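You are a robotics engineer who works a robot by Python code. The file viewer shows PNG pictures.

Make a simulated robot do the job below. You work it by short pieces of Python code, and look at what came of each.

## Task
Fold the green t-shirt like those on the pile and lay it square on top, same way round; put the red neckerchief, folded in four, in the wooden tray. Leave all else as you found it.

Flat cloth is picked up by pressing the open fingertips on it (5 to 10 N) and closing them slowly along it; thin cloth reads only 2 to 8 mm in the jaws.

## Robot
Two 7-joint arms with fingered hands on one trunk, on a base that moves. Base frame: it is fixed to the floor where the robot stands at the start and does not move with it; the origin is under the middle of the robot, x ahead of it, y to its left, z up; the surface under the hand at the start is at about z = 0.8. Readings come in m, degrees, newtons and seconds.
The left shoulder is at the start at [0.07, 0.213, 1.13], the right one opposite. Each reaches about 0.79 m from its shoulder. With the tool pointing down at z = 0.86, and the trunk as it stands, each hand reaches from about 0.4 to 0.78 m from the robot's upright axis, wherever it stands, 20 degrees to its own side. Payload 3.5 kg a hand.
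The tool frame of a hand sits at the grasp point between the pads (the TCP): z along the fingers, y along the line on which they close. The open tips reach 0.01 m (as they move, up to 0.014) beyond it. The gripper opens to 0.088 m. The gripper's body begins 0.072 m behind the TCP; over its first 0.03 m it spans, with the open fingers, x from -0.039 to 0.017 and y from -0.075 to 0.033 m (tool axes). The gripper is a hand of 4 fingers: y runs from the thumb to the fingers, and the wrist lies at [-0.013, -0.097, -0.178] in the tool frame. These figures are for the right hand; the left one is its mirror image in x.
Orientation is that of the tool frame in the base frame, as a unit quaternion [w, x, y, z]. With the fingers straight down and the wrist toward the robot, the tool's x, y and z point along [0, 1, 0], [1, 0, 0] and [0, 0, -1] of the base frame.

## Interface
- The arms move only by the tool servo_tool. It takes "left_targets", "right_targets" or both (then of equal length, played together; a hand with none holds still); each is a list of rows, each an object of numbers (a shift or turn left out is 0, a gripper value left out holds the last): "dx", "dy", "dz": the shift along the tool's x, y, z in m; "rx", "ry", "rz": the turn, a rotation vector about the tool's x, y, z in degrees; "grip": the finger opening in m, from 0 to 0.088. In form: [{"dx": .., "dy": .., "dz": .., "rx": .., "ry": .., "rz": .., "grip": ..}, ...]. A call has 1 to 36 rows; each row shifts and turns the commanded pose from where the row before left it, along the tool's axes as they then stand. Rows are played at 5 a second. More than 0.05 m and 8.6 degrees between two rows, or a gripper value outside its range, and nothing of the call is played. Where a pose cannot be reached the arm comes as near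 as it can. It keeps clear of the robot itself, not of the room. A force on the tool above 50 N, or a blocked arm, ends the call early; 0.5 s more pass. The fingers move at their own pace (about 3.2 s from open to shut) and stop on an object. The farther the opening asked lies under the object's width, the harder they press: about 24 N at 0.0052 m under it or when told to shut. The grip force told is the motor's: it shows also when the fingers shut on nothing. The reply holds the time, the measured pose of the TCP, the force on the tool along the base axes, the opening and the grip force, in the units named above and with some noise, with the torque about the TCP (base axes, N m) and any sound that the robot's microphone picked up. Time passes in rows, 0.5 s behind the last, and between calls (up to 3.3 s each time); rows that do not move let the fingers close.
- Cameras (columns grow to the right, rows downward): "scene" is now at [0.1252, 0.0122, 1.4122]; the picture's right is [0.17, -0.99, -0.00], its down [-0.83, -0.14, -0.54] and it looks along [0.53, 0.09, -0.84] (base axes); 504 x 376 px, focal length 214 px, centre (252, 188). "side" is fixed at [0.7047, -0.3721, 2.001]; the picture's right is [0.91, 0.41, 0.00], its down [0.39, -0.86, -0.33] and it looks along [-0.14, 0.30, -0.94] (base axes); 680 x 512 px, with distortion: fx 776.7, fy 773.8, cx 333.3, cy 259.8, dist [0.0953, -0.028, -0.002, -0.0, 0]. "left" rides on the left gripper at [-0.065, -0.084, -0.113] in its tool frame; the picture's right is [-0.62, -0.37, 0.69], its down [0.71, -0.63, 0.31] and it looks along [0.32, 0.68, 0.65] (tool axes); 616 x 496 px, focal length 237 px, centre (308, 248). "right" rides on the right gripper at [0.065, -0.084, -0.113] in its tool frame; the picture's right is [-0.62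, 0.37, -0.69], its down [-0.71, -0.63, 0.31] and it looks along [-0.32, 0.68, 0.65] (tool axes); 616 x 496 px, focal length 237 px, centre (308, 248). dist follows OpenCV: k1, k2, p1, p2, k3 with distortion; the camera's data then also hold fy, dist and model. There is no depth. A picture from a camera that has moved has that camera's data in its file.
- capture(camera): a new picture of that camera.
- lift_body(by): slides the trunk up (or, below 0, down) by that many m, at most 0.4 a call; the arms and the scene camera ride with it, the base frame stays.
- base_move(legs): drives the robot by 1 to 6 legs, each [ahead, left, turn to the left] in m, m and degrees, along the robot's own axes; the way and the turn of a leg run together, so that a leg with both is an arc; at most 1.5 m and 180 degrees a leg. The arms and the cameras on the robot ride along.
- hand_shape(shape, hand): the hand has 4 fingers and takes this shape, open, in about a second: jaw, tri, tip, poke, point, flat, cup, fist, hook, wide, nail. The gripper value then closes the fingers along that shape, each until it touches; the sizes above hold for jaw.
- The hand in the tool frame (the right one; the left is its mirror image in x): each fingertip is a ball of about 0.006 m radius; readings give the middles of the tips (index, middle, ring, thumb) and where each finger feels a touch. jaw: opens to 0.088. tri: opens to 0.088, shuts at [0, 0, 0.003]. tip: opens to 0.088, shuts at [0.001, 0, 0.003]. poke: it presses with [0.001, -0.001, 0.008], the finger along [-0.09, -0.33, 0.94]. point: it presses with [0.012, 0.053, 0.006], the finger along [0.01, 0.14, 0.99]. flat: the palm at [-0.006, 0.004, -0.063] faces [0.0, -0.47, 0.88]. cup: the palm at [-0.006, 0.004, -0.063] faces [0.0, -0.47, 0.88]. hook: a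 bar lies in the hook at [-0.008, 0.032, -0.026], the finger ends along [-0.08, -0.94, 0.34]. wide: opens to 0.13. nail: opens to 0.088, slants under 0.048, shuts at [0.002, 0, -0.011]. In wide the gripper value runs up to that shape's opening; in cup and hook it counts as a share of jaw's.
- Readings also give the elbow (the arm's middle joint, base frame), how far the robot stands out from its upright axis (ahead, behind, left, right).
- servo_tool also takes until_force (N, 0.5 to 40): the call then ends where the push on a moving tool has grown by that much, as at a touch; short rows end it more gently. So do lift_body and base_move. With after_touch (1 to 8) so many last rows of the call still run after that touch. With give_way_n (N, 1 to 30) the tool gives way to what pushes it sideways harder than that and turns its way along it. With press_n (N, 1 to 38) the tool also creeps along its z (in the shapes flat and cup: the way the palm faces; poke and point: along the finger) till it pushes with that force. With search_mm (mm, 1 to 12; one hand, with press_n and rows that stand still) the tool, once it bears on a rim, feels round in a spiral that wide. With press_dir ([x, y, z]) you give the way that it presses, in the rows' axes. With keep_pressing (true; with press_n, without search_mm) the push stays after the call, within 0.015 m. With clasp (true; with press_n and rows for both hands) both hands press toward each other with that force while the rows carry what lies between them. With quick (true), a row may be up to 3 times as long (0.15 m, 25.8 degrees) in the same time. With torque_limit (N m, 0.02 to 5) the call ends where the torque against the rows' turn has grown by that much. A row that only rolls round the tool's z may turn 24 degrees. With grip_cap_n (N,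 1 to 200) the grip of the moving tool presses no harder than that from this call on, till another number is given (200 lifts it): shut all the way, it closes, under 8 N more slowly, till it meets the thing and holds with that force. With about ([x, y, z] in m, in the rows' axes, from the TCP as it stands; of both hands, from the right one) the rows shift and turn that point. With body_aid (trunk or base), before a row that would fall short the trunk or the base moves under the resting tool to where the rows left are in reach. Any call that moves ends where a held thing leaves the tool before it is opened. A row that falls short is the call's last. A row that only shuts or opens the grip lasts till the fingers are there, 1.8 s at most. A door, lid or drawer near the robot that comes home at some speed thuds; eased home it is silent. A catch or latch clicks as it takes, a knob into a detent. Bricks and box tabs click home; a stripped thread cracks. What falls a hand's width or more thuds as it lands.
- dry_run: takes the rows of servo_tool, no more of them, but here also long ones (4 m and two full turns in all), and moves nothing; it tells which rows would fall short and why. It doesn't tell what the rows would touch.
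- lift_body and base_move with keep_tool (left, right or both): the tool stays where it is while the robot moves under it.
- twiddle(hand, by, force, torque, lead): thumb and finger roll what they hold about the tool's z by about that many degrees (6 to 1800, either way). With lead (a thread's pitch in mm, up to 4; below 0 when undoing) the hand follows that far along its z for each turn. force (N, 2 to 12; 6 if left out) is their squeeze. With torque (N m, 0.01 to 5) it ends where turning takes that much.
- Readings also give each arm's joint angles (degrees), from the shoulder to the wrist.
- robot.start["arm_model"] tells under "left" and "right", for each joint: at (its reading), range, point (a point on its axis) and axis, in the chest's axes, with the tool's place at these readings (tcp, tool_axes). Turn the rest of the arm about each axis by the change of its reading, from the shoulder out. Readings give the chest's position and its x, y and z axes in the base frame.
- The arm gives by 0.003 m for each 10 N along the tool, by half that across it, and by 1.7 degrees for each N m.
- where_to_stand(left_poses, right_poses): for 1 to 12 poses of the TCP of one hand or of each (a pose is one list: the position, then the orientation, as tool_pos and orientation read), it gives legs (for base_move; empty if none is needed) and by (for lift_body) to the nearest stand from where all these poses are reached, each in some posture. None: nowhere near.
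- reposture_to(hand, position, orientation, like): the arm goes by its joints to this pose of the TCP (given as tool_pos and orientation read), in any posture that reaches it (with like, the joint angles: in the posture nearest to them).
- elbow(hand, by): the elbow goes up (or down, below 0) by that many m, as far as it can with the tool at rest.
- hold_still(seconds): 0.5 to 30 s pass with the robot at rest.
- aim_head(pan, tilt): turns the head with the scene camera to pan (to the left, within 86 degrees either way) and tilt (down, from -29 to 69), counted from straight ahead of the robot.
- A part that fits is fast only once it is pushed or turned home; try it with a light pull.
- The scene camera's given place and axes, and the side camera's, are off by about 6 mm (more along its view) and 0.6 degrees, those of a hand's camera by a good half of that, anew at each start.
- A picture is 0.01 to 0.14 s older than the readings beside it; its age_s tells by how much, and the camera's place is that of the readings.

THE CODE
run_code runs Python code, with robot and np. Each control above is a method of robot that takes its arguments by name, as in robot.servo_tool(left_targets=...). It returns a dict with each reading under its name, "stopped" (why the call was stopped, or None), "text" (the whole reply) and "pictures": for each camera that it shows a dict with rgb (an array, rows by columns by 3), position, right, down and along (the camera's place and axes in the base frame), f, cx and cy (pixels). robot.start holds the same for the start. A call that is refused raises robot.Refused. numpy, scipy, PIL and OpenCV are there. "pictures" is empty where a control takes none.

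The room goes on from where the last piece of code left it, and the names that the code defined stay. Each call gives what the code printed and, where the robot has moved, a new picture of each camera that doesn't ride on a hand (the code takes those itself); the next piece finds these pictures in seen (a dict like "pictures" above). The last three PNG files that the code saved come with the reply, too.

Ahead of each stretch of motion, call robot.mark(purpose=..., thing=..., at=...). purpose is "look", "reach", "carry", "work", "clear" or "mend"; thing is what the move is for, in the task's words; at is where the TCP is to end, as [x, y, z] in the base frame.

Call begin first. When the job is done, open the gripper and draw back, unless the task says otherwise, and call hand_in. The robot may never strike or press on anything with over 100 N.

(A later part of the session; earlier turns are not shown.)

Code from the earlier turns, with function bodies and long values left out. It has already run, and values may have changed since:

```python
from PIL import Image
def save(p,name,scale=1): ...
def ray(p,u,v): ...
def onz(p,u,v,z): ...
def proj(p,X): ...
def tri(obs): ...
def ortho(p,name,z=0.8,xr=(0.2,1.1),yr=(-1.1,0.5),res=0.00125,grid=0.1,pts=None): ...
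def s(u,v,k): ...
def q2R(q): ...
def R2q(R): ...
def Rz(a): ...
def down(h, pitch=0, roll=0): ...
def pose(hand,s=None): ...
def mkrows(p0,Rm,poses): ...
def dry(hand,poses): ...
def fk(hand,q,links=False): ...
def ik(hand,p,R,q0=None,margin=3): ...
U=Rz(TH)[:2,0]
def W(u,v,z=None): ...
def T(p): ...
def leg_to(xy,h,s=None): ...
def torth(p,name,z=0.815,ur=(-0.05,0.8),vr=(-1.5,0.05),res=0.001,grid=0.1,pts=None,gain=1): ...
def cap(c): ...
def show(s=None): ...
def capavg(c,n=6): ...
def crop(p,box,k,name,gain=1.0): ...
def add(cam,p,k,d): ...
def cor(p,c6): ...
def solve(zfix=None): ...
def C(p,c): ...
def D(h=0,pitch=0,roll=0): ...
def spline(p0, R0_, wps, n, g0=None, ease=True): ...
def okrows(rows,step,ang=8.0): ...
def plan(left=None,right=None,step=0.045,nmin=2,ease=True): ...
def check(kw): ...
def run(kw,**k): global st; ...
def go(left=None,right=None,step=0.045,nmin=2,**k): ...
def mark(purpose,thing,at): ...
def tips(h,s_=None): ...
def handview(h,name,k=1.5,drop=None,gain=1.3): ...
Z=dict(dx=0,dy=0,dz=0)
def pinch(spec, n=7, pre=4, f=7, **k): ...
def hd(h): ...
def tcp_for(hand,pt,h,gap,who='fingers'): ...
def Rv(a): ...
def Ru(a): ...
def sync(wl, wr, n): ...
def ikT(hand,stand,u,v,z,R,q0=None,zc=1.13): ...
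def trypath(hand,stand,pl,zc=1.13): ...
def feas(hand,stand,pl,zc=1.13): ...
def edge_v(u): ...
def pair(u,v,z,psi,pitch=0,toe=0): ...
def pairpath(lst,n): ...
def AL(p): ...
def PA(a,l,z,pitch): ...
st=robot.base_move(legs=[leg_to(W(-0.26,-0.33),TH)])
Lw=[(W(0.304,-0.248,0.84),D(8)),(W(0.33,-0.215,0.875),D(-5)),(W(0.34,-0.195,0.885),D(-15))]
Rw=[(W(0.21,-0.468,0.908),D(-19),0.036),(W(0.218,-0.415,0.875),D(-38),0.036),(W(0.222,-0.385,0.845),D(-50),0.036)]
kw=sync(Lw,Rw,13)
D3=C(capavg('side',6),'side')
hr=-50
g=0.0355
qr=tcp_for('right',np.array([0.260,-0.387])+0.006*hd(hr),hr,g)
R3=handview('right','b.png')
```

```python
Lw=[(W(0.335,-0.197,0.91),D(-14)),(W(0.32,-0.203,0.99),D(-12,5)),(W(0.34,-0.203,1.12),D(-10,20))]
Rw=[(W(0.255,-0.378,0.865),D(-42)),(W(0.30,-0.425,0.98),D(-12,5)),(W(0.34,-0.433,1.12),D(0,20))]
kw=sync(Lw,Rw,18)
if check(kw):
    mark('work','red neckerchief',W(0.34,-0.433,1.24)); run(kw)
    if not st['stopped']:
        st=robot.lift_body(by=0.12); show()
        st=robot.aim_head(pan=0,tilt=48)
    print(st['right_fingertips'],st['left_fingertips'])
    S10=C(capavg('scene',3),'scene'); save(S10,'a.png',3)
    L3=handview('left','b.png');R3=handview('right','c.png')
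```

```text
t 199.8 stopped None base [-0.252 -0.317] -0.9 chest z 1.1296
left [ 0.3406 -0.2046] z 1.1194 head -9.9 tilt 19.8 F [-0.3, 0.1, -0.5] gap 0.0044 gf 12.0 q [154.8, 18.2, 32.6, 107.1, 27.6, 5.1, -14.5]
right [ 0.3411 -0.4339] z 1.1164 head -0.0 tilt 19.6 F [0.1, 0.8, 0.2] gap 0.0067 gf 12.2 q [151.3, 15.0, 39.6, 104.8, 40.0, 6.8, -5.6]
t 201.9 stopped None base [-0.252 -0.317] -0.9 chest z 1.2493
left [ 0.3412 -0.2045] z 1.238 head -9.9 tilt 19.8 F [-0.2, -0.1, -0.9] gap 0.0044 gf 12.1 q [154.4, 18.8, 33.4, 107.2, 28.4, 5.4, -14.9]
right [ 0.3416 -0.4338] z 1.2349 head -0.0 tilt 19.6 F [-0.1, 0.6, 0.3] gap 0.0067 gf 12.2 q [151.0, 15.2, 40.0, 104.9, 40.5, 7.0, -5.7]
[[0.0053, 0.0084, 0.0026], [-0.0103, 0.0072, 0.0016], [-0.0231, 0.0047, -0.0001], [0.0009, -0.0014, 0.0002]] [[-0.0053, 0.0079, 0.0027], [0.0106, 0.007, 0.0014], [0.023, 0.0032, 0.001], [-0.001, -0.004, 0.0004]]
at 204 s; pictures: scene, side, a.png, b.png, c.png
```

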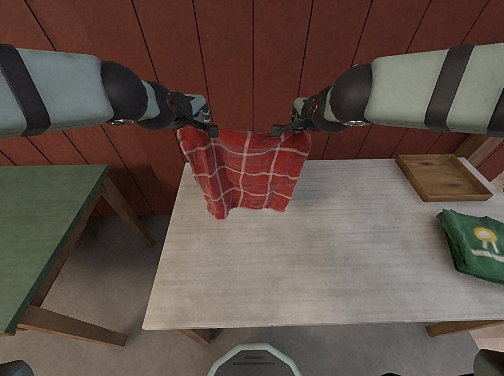

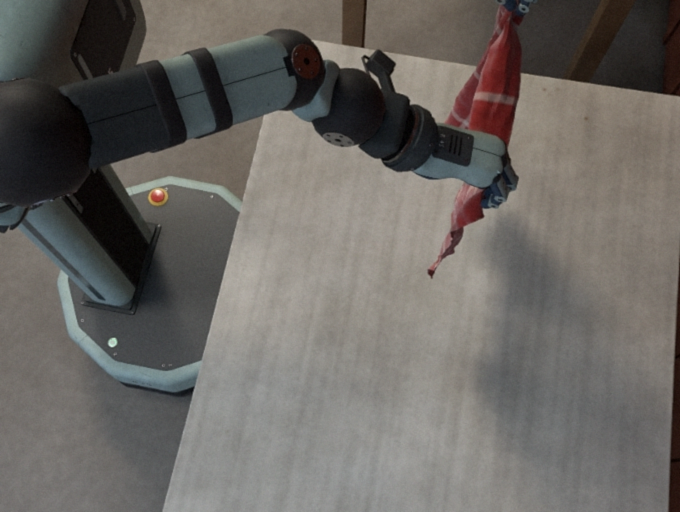

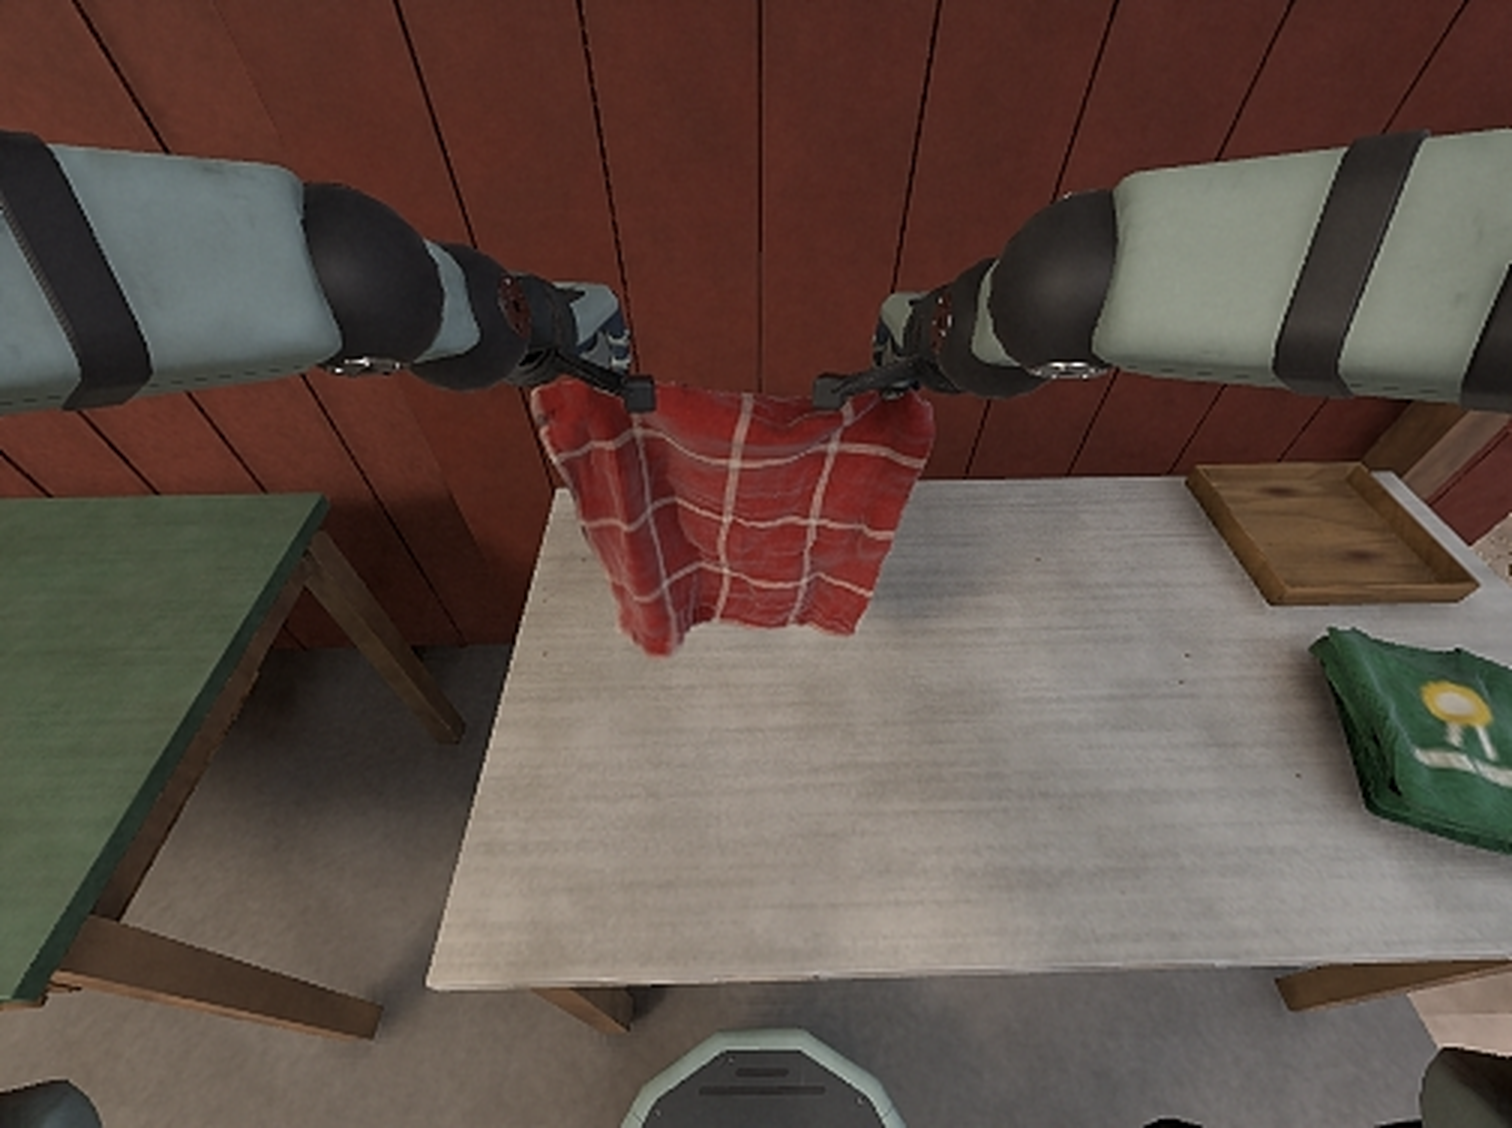

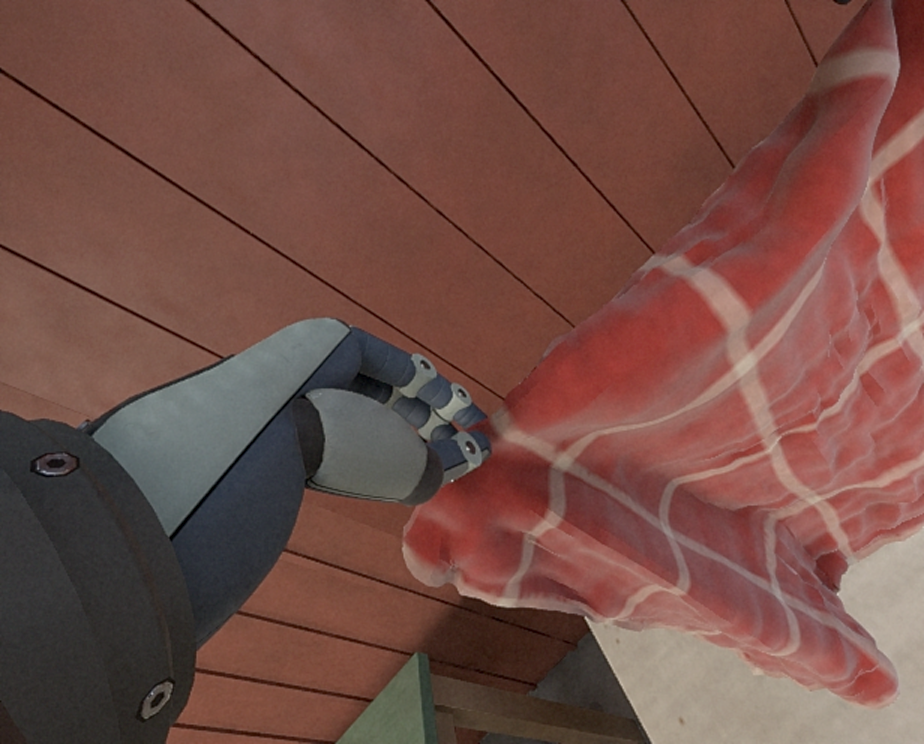

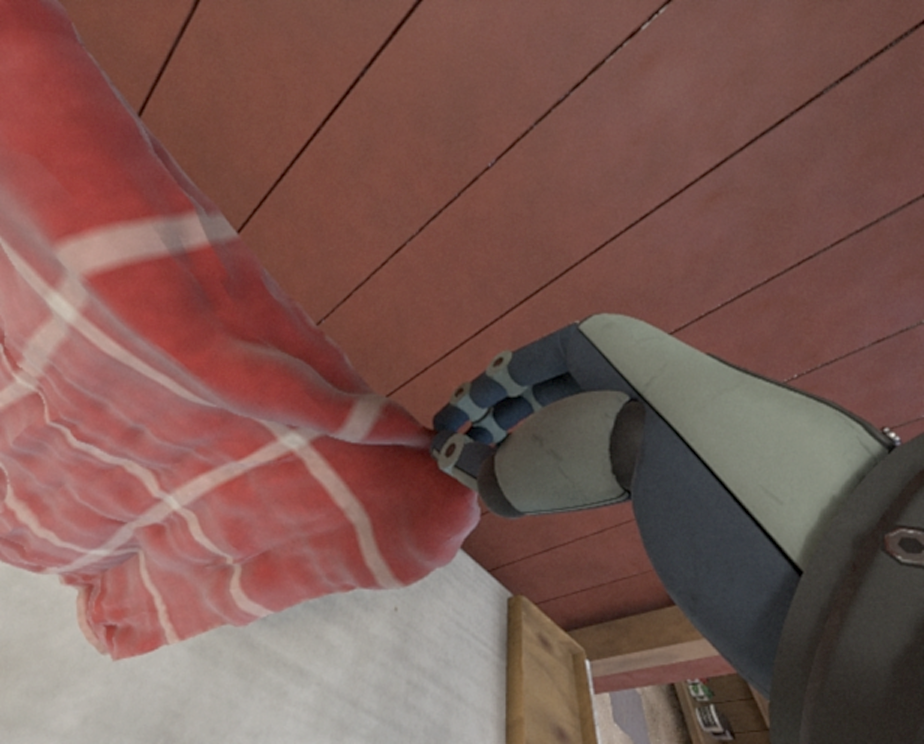

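```python
def onu(p,a,b,u):
    o,d=ray(p,a,b); t=(u-T(o)[0])/(d[:2]@U); X=o+t*d; return np.round(np.r_[T(X),X[2]],3)
for q in [(760,628),(853,634),(620,630),(748,396),(737,463),(727,520),(724,572),(933,430),(532,400)]: print(q,onu(S10,*s(*q,3),0.34))
D3=C(cap('side'),'side'); X,e=tri([(D3,431,278),(S10,*s(853,634,3)),(R3,*s(113,659,1.5))]); print(np.round(T(X),3),X[2],e)
def two(u,z,pitch,vc=-0.319,w=0.232,hl_=-8,hr_=4,g=None):
    return (W(u,vc+w/2,z+0.001),Rv(pitch)@D(hl_),g),(W(u,vc-w/2,z),Rv(pitch)@D(hr_),g)
def twopath(lst,n):
    ps=[two(*a) if not isinstance(a,dict) else two(**a) for a in lst]; return sync([p[0] for p in ps],[p[1] for p in ps],n)
lay=[(0.45,1.24,33),(0.52,1.215,42),(0.50,1.165,38),(0.41,1.085,28),(0.30,0.99,20),(0.20,0.90,15),(0.13,0.83,12)]
print(check(twopath(lay,36)))
```

```text
(760, 628) [ 0.34  -0.325  0.9  ]
(853, 634) [ 0.34  -0.441  0.883]
(620, 630) [ 0.34  -0.156  0.902]
(748, 396) [ 0.34  -0.316  1.231]
(737, 463) [ 0.34  -0.305  1.159]
(727, 520) [ 0.34  -0.293  1.086]
(724, 572) [ 0.34  -0.286  1.006]
(933, 430) [ 0.34  -0.477  1.193]
(532, 400) [ 0.34  -0.137  1.23 ]
[ 0.319 -0.436] 0.9112757354330103 [0.0016, 0.002, 0.0028]
True
at 204 s; pictures: scene, side
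```

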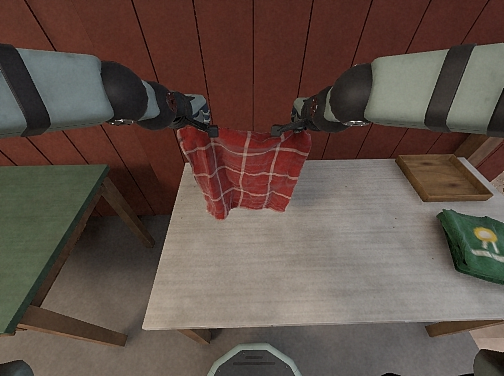

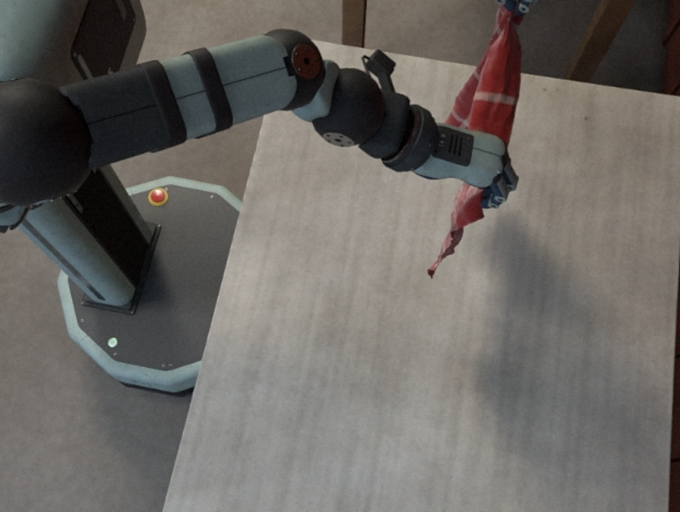

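```python
lay=[(0.45,1.215,30),(0.53,1.16,40),(0.515,1.128,39),(0.47,1.102,34),(0.39,1.048,27),(0.295,0.962,20),(0.20,0.878,17),(0.135,0.826,15)]
kw=twopath(lay,34)
if check(kw):
    mark('work','red neckerchief',W(0.135,-0.435,0.826)); run(kw)
    st=robot.aim_head(pan=0,tilt=64)
    print(st['right_fingertips'],st['left_fingertips'])
    L3=handview('left','a.png');R3=handview('right','b.png')
    a=torth(C(capavg('scene',2),'scene'),None,z=0.803,ur=(0.05,0.55),vr=(-0.57,-0.07),res=0.0007,grid=0.05,gain=1.2)
    b=torth(C(capavg('side',2),'side'),None,z=0.803,ur=(0.05,0.55),vr=(-0.57,-0.07),res=0.0007,grid=0.05,gain=1.2)
    Image.fromarray(np.hstack([a,b])).save('c.png')
```

```text
t 211.7 stopped None base [-0.252 -0.317] -0.9 chest z 1.2497
left [ 0.135  -0.2028] z 0.8276 head -8.7 tilt 15.3 F [-0.2, -0.3, -0.5] gap 0.0044 gf 12.2 q [87.1, 12.0, 29.4, 122.3, 31.6, 82.9, -5.2]
right [ 0.1355 -0.4357] z 0.8259 head 4.3 tilt 15.3 F [0.1, 0.4, 0.3] gap 0.0067 gf 12.3 q [81.6, 16.2, 39.3, 120.3, 47.6, 83.7, 2.5]
[[0.0053, 0.0084, 0.0026], [-0.0103, 0.0072, 0.0016], [-0.0231, 0.0047, -0.0001], [0.0017, -0.0017, -0.0001]] [[-0.0053, 0.0079, 0.0027], [0.0106, 0.007, 0.0014], [0.023, 0.0032, 0.001], [-0.001, -0.004, 0.0004]]
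at 213 s; pictures: scene, side, a.png, b.png, c.png
```

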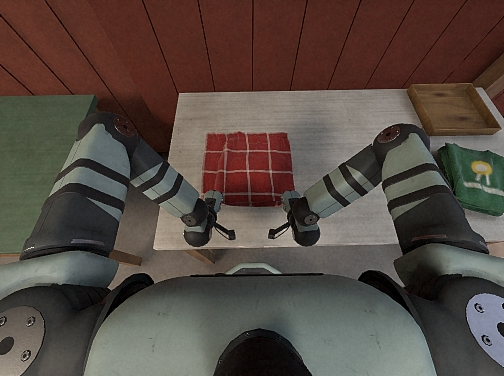

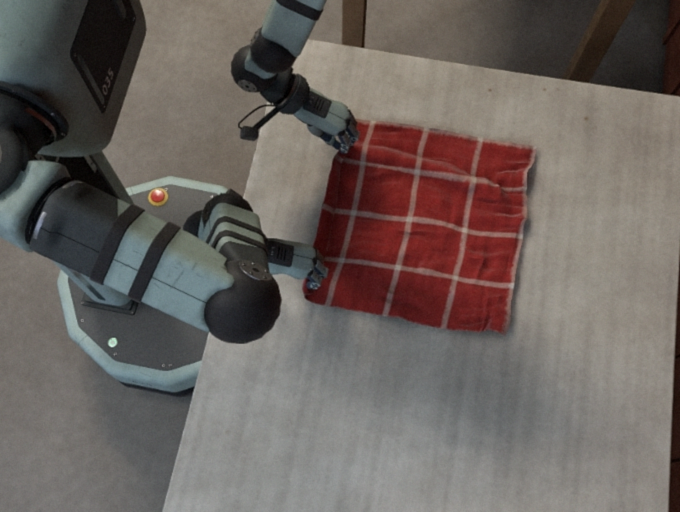

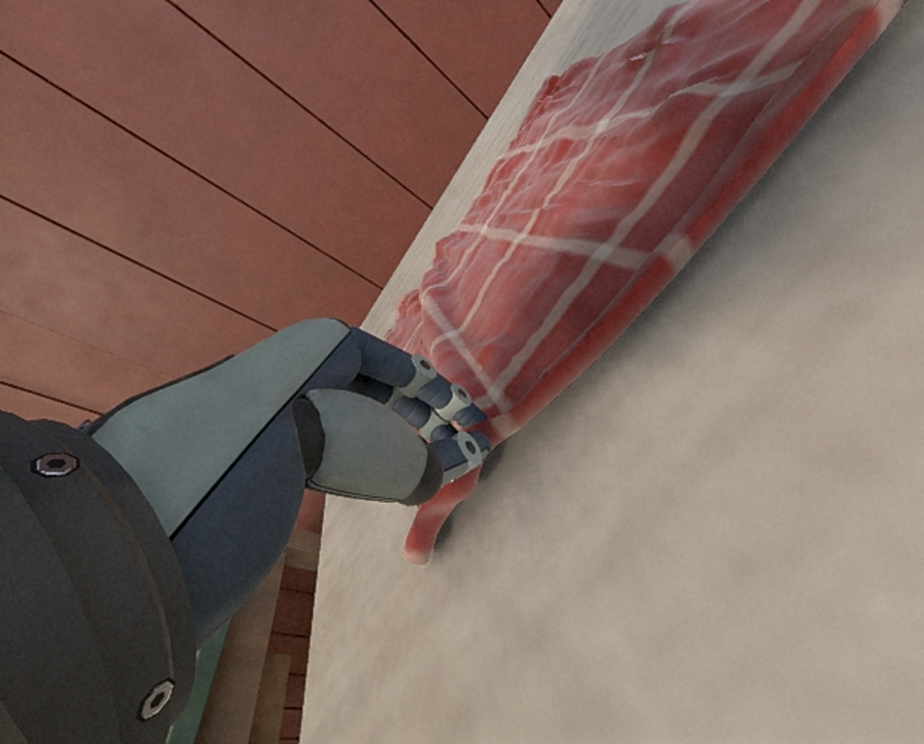

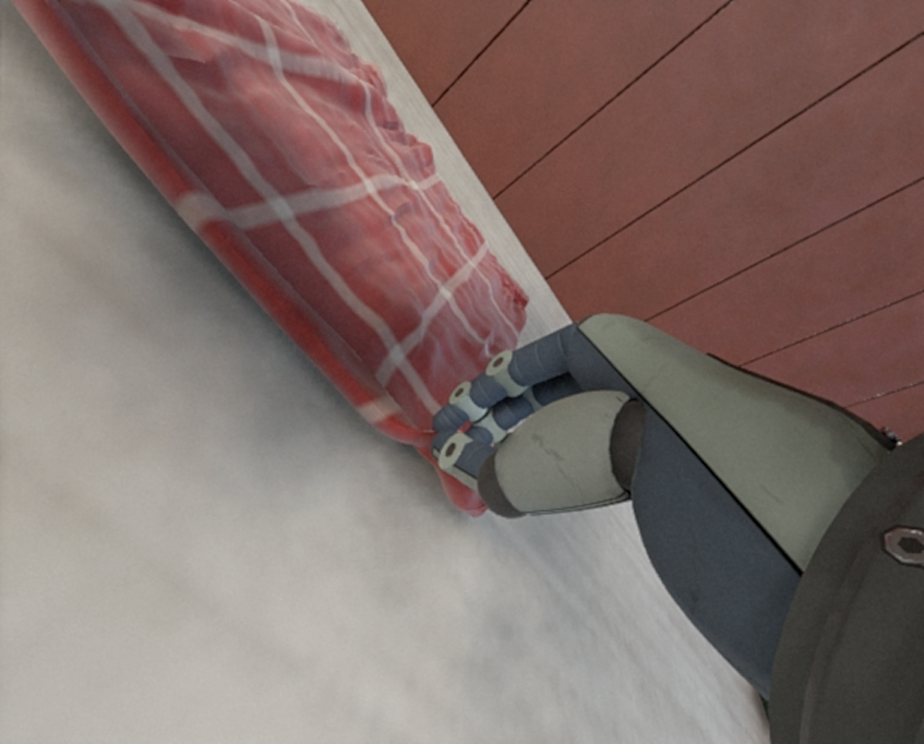

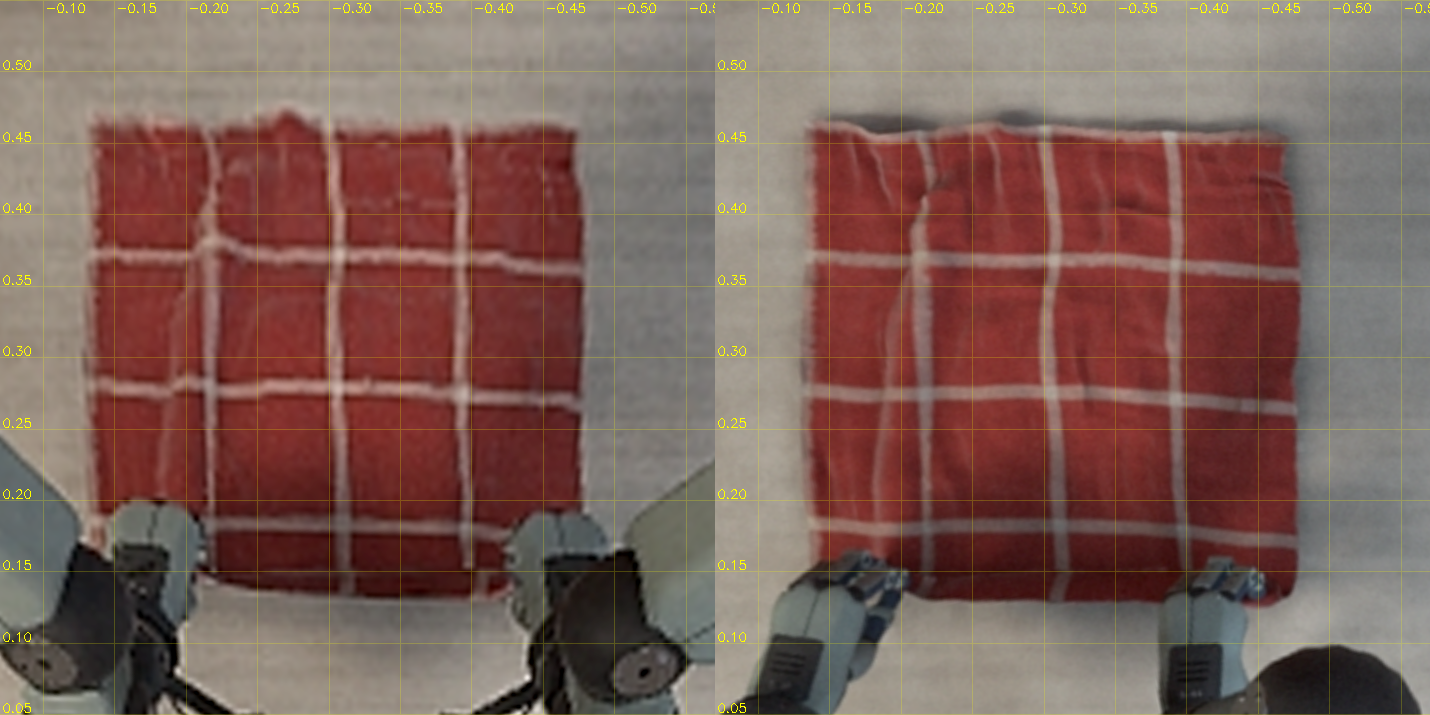

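```python
Lw=[(W(0.128,-0.202,0.820),D(-8,10),0.018),(W(0.108,-0.200,0.815),D(-8,2),0.024),(W(0.078,-0.196,0.814),D(-8,-4),0.028),(W(0.075,-0.18,0.845),D(-12,-2),0.03),(W(0.10,-0.125,0.89),D(-25,0),0.032)]
Rw=[(W(0.128,-0.436,0.822),D(4,10),0.018),(W(0.108,-0.438,0.819),D(4,2),0.024),(W(0.078,-0.442,0.818),D(4,-4),0.028),(W(0.075,-0.455,0.848),D(10,-2),0.03),(W(0.10,-0.49,0.89),D(25,0),0.032)]
kw=sync(Lw,Rw,18)
for h in ('left','right'): kw[h+'_targets']=[dict(Z,grip=0.014),dict(Z,grip=0.014)]+kw[h+'_targets']
def views(name='c.png',z=0.803,ur=(0.03,0.53),vr=(-0.57,-0.07)):
    S=C(capavg('scene',3),'scene'); Dd=C(capavg('side',3),'side')
    a=torth(S,None,z=z,ur=ur,vr=vr,res=0.0007,grid=0.05,gain=1.2); b=torth(Dd,None,z=z,ur=ur,vr=vr,res=0.0007,grid=0.05,gain=1.2)
    Image.fromarray(np.hstack([a,b])).save(name); return S,Dd
if check(kw):
    mark('clear','red neckerchief',Rw[-1][0]); run(kw)
    L3=handview('left','a.png');R3=handview('right','b.png'); S11,D11=views()
```

```text
t 218.5 stopped None base [-0.252 -0.317] -0.9 chest z 1.2495
left [ 0.1001 -0.1253] z 0.8894 head -24.5 tilt 0.3 F [-0.1, -0.1, -0.6] gap 0.0311 gf 0.1 q [113.8, 26.5, -5.8, 137.5, -34.0, 45.5, -72.1]
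right [ 0.1006 -0.4893] z 0.8914 head 25.2 tilt 0.4 F [0.0, -0.1, -0.4] gap 0.0303 gf 0.0 q [112.3, 34.6, 9.8, 137.4, -13.8, 47.5, -67.8]
at 218 s; pictures: scene, side, a.png, b.png, c.png
```

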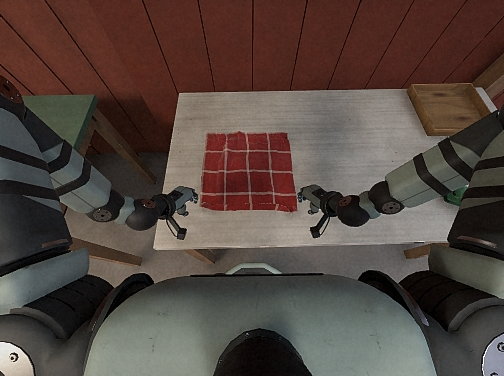

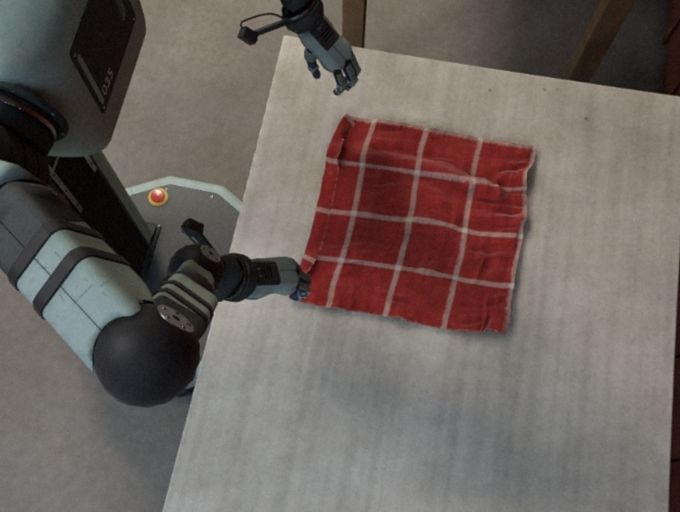

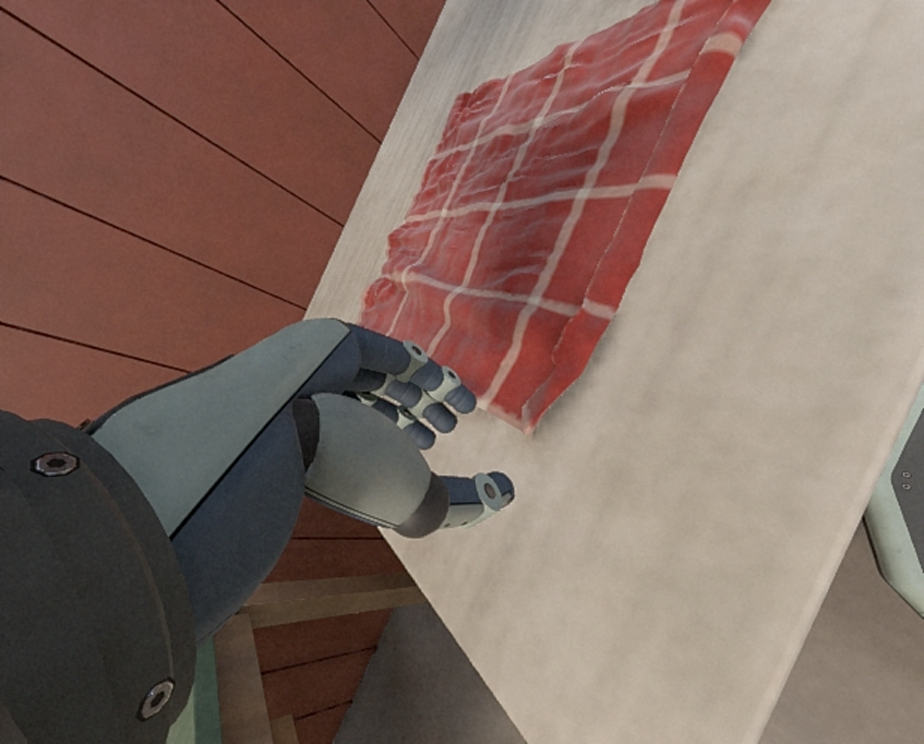

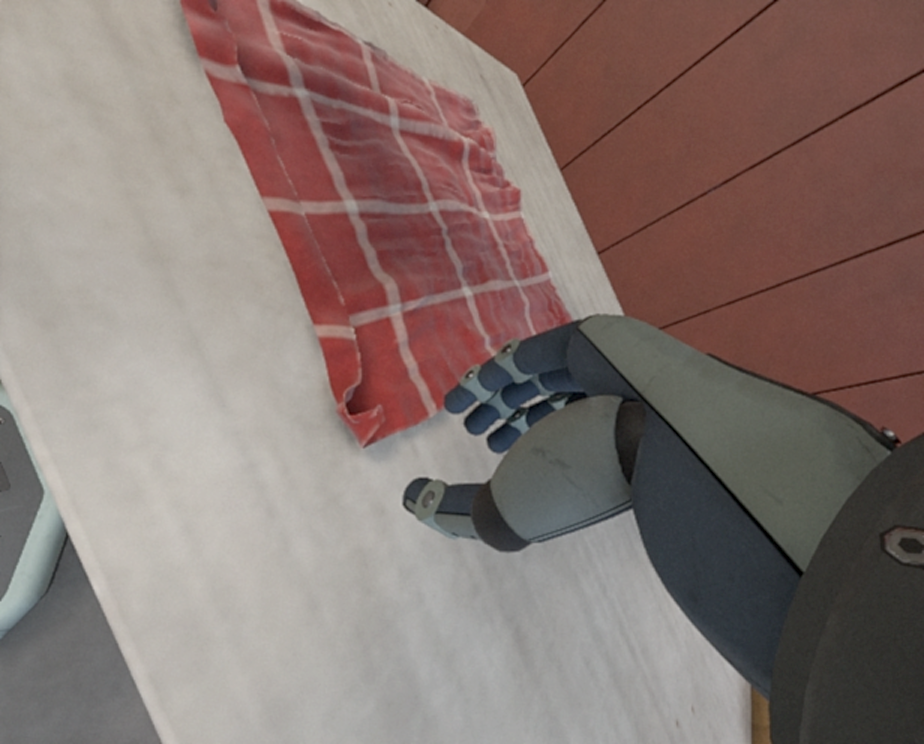

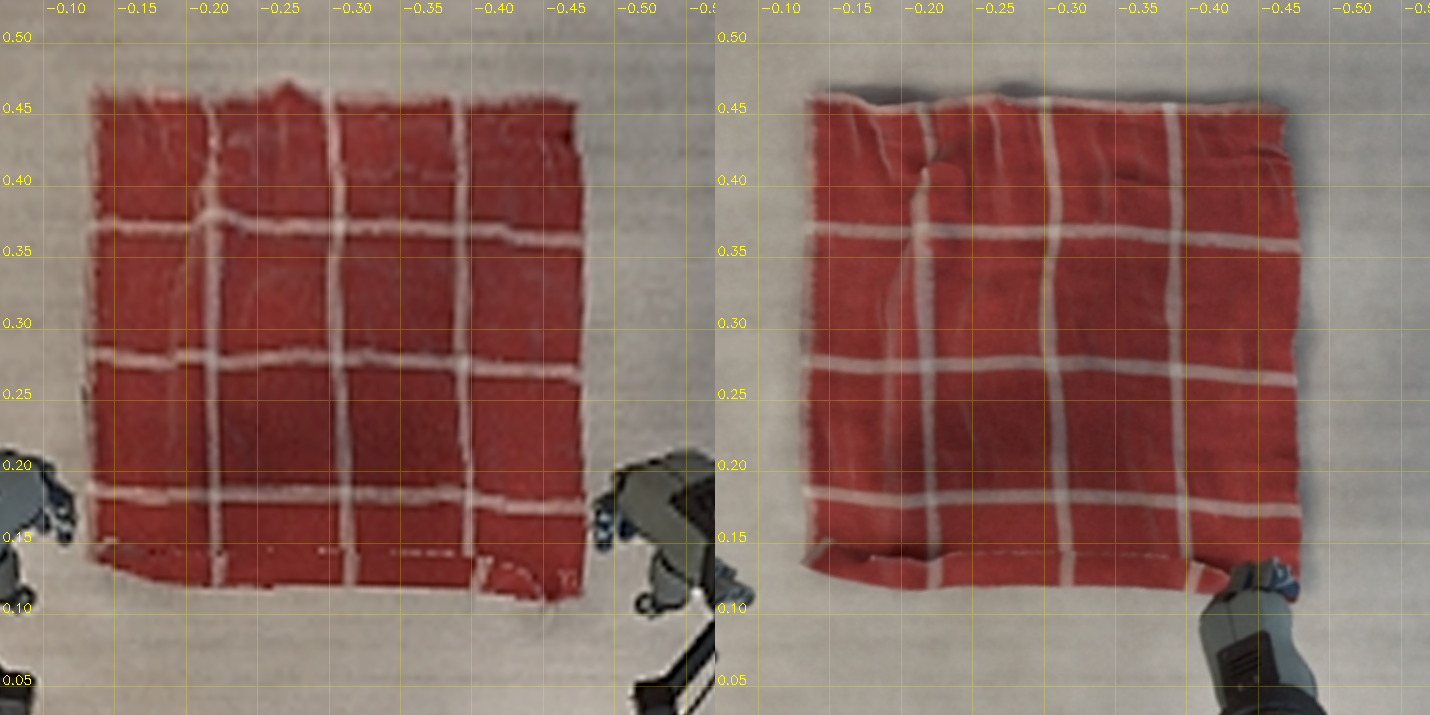

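```python
L11=C(capavg('left',5),'left'); R11=C(capavg('right',5),'right')
Lw=[(W(0.135,-0.156,0.838),D(-12),0.03)]; Rw=[(W(0.122,-0.456,0.841),D(8),0.03)]
mark('reach','red neckerchief',W(0.115,-0.456,0.815))
go(Lw,Rw,step=0.03)
L12=C(capavg('left',5),'left'); R12=C(capavg('right',5),'right')
a=crop(L12,(270,190,450,370),4,None,1.5);b=crop(R12,(190,190,370,370),4,None,1.4)
Image.fromarray(np.hstack([a,b])).save('a.png')
a=crop(L11,(300,170,440,310),5,None,1.5);b=crop(R11,(180,180,320,320),5,None,1.4)
Image.fromarray(np.hstack([a,b])).save('b.png')
a=torth(L12,None,z=0.803,ur=(0.08,0.21),vr=(-0.24,-0.10),res=0.0002,grid=0.02,gain=1.5,pts=[T(t) for t in tips('left')])
b=torth(R12,None,z=0.803,ur=(0.08,0.21),vr=(-0.51,-0.37),res=0.0002,grid=0.02,gain=1.4,pts=[T(t) for t in tips('right')])
n=min(len(a),len(b));Image.fromarray(np.hstack([a[:n],b[:n]])).save('c.png')
```

```text
t 219.6 stopped None base [-0.252 -0.317] -0.9 chest z 1.2496
left [ 0.1341 -0.1557] z 0.8381 head -12.6 tilt 0.3 F [-0.3, 0.0, -0.4] gap 0.0296 gf 0.2 q [104.1, 14.0, 9.1, 126.1, -6.1, 55.8, -31.0]
right [ 0.122  -0.4552] z 0.8407 head 7.8 tilt 0.2 F [0.3, 0.2, 0.3] gap 0.0292 gf 0.1 q [98.1, 18.9, 28.2, 126.8, 23.7, 60.5, -15.1]
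at 220 s; pictures: scene, side, a.png, b.png, c.png
```

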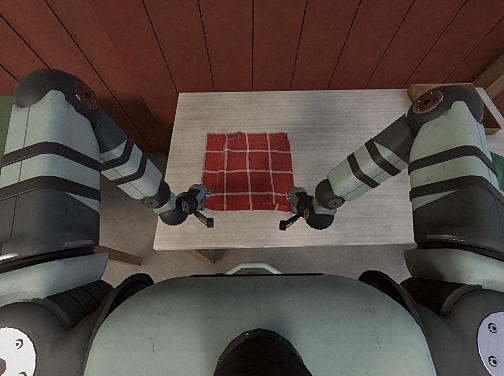

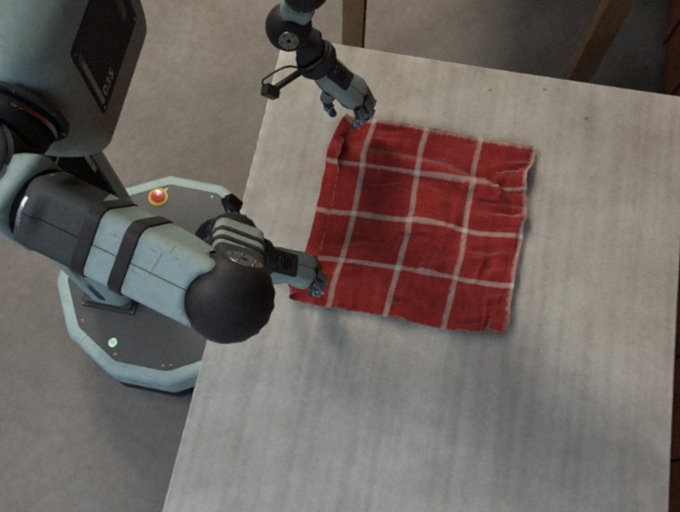

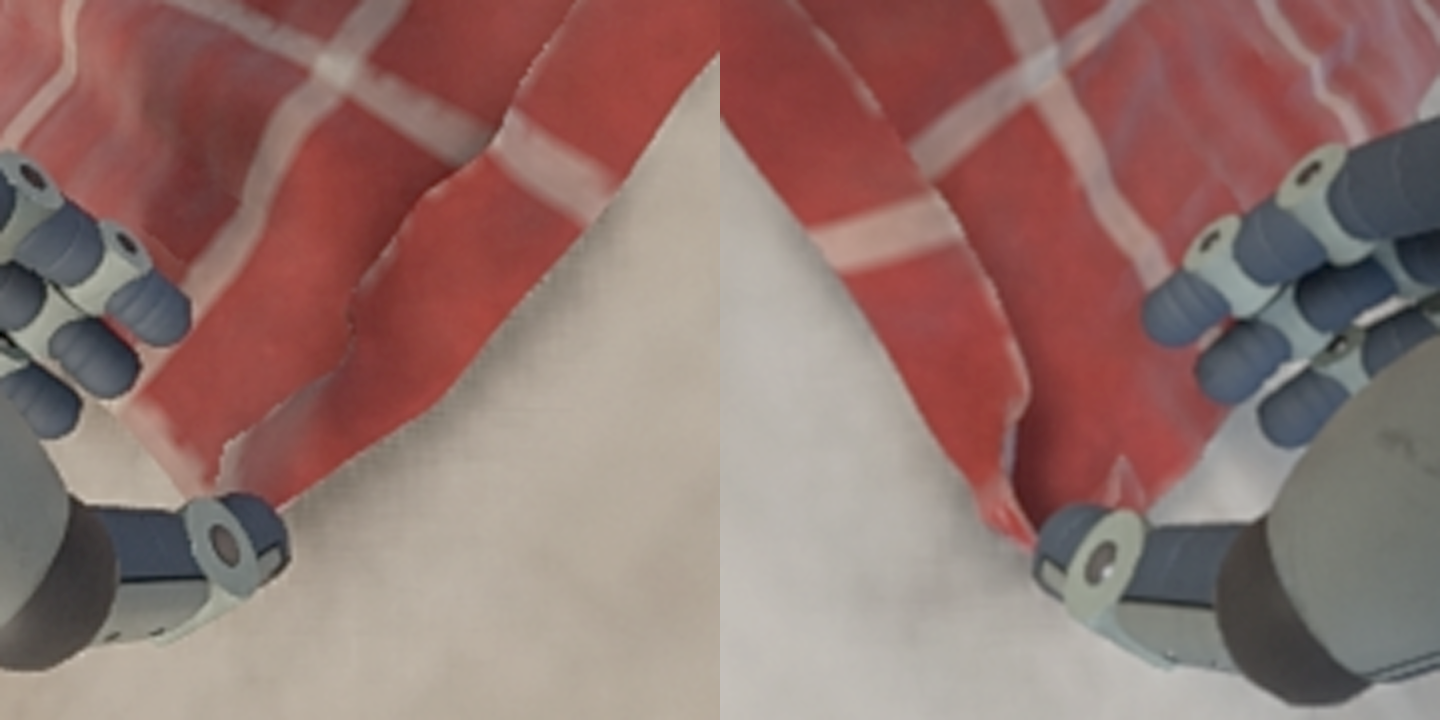

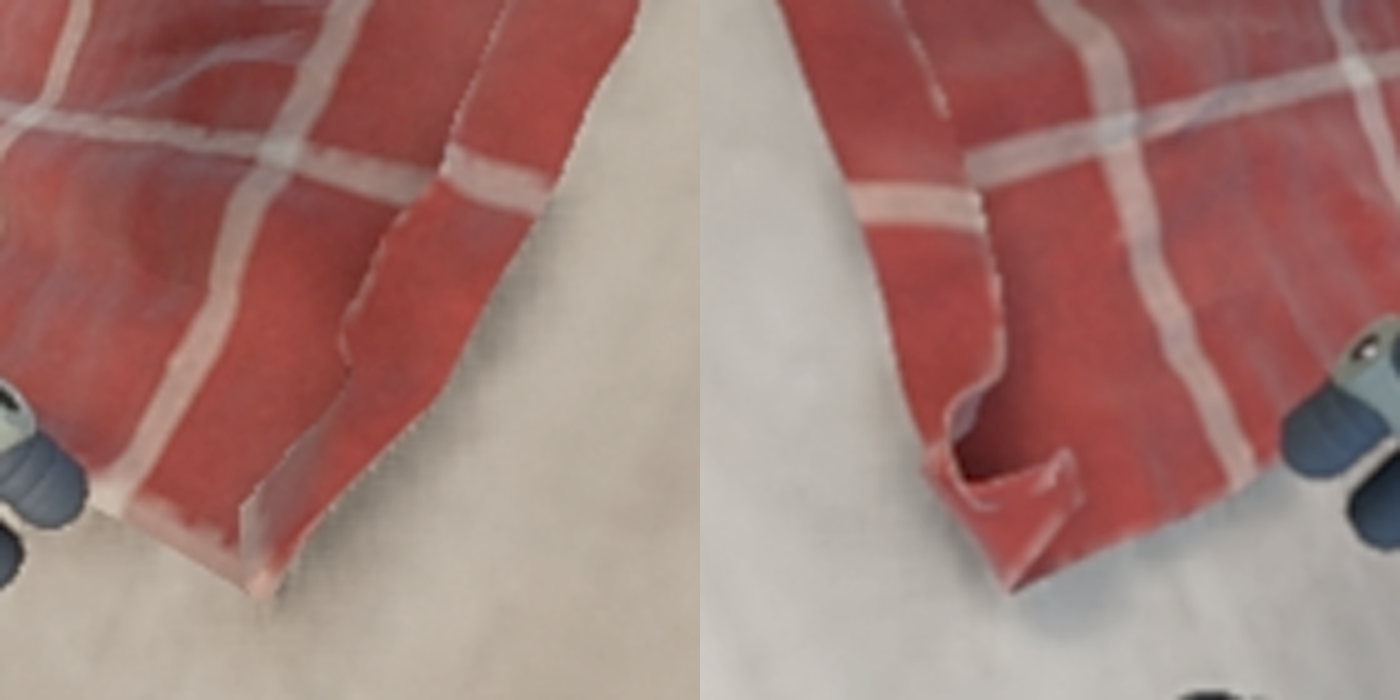

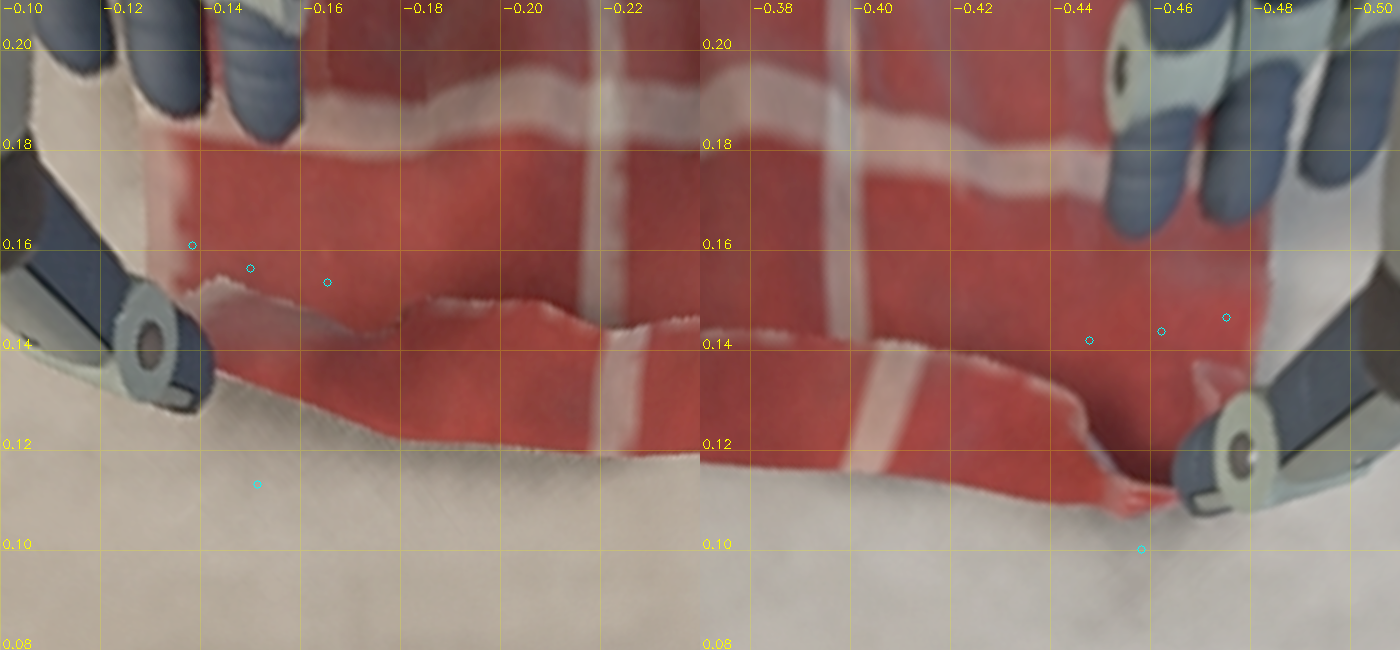

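```python
def cp(x,y,k,x0,y0): return ((x+.5)/k-.5+x0,(y+.5)/k-.5+y0)
def sp(u,v): a,b=proj(D11,W(u,v,0.803)); return (D11,float(a),float(b))
for n,o in {'L tip':[(L12,*cp(225,447,4,270,190)),(L11,*cp(243,507,5,300,170)),sp(0.152,-0.148)],
 'L edge -0.185':[(L12,*cp(352,292,4,270,190)),(L11,*cp(342,335,5,300,170)),sp(0.140,-0.18)],
 'L stripe end':[(L12,*cp(505,128,4,270,190)),(L11,*cp(450,160,5,300,170)),sp(0.139,-0.223)],
 'L stripe cross':[(L12,*cp(330,68,4,270,190)),(L11,*cp(278,155,5,300,170)),sp(0.181,-0.219)],
 'R tip':[(R12,*cp(402,455,4,190,190)),(R11,*cp(365,450,5,180,180))],
 'R bend':[(R12,*cp(308,395,4,190,190)),(R11,*cp(302,365,5,180,180))],
 'R stripe end':[(R12,*cp(232,215,4,190,190)),(R11,*cp(280,212,5,180,180)),sp(0.135,-0.409)],
 'R stripe cross':[(R12,*cp(318,65,4,190,190)),(R11,*cp(425,130,5,180,180)),sp(0.178,-0.397)]}.items():
    X,e=tri(o); print(n,np.round(T(X),4),round(X[2],4),e)
```

```text
L tip [ 0.1526 -0.1464] 0.8049 [0.0019, 0.0008, 0.0024]
L edge -0.185 [ 0.1414 -0.1863] 0.815 [0.0005, 0.0006, 0.0003]
L stripe end [ 0.1396 -0.2259] 0.8093 [0.0008, 0.0007, 0.0002]
L stripe cross [ 0.1821 -0.221 ] 0.8098 [0.0011, 0.0006, 0.0014]
R tip [ 0.1246 -0.4609] 0.8196 [0.001, 0.001]
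R bend [ 0.1215 -0.4421] 0.815 [0.0, 0.0]
R stripe end [ 0.1358 -0.4111] 0.8088 [0.0011, 0.001, 0.0002]
R stripe cross [ 0.1788 -0.399 ] 0.8082 [0.0015, 0.0017, 0.0005]
at 220 s; pictures: none, as the robot has not moved
```

```python
mark('reach','red neckerchief',W(0.107,-0.456,0.815))
go([(W(0.1395,-0.166,0.830),D(-10),0.034),(W(0.1395,-0.166,0.814),D(-10),0.034)],[(W(0.121,-0.456,0.832),D(5),0.031),(W(0.121,-0.456,0.818),D(5),0.031)],step=0.01)
run({'left_targets':[dict(Z)]*4,'right_targets':[dict(Z)]*4},press_n=2)
print(st['text'].count('touch'),[l for l in st['text'].split('\n') if 'touch' in l or 'mean' in l])
L3=handview('left','a.png');R3=handview('right','b.png')
a=crop(L3,(250,210,400,360),5,None,1.5);b=crop(R3,(230,220,380,370),5,None,1.4)
Image.fromarray(np.hstack([a,b])).save('c.png')
```

```text
t 220.9 stopped None base [-0.252 -0.317] -0.9 chest z 1.2496
left [ 0.14  -0.166] z 0.8138 head -9.8 tilt 0.3 F [0.2, -0.1, -0.5] gap 0.0329 gf 0.2 q [98.9, 12.5, 13.4, 120.9, 1.2, 56.5, -23.2]
right [ 0.1207 -0.4575] z 0.8185 head 5.4 tilt 0.0 F [-0.1, 0.1, -0.3] gap 0.0292 gf 0.0 q [93.8, 17.8, 28.2, 123.2, 24.3, 61.8, -12.7]
t 222.0 stopped None base [-0.252 -0.317] -0.9 chest z 1.2496
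left [ 0.1394 -0.1662] z 0.81 head -9.8 tilt 0.3 F [-0.1, 0.0, -0.5] gap 0.0329 gf 0.1 q [98.2, 12.3, 13.2, 120.3, 0.7, 56.6, -23.5]
right [ 0.1207 -0.4571] z 0.8156 head 5.4 tilt 0.0 F [-0.1, 0.1, 0.0] gap 0.0292 gf 0.1 q [93.4, 17.5, 27.8, 122.7, 23.4, 61.8, -13.1]
0 ['left_mean force: [-0.12, -0.04, -0.47]', 'right_mean force: [-0.14, -0.07, -0.01]']
at 222 s; pictures: scene, side, a.png, b.png, c.png
```

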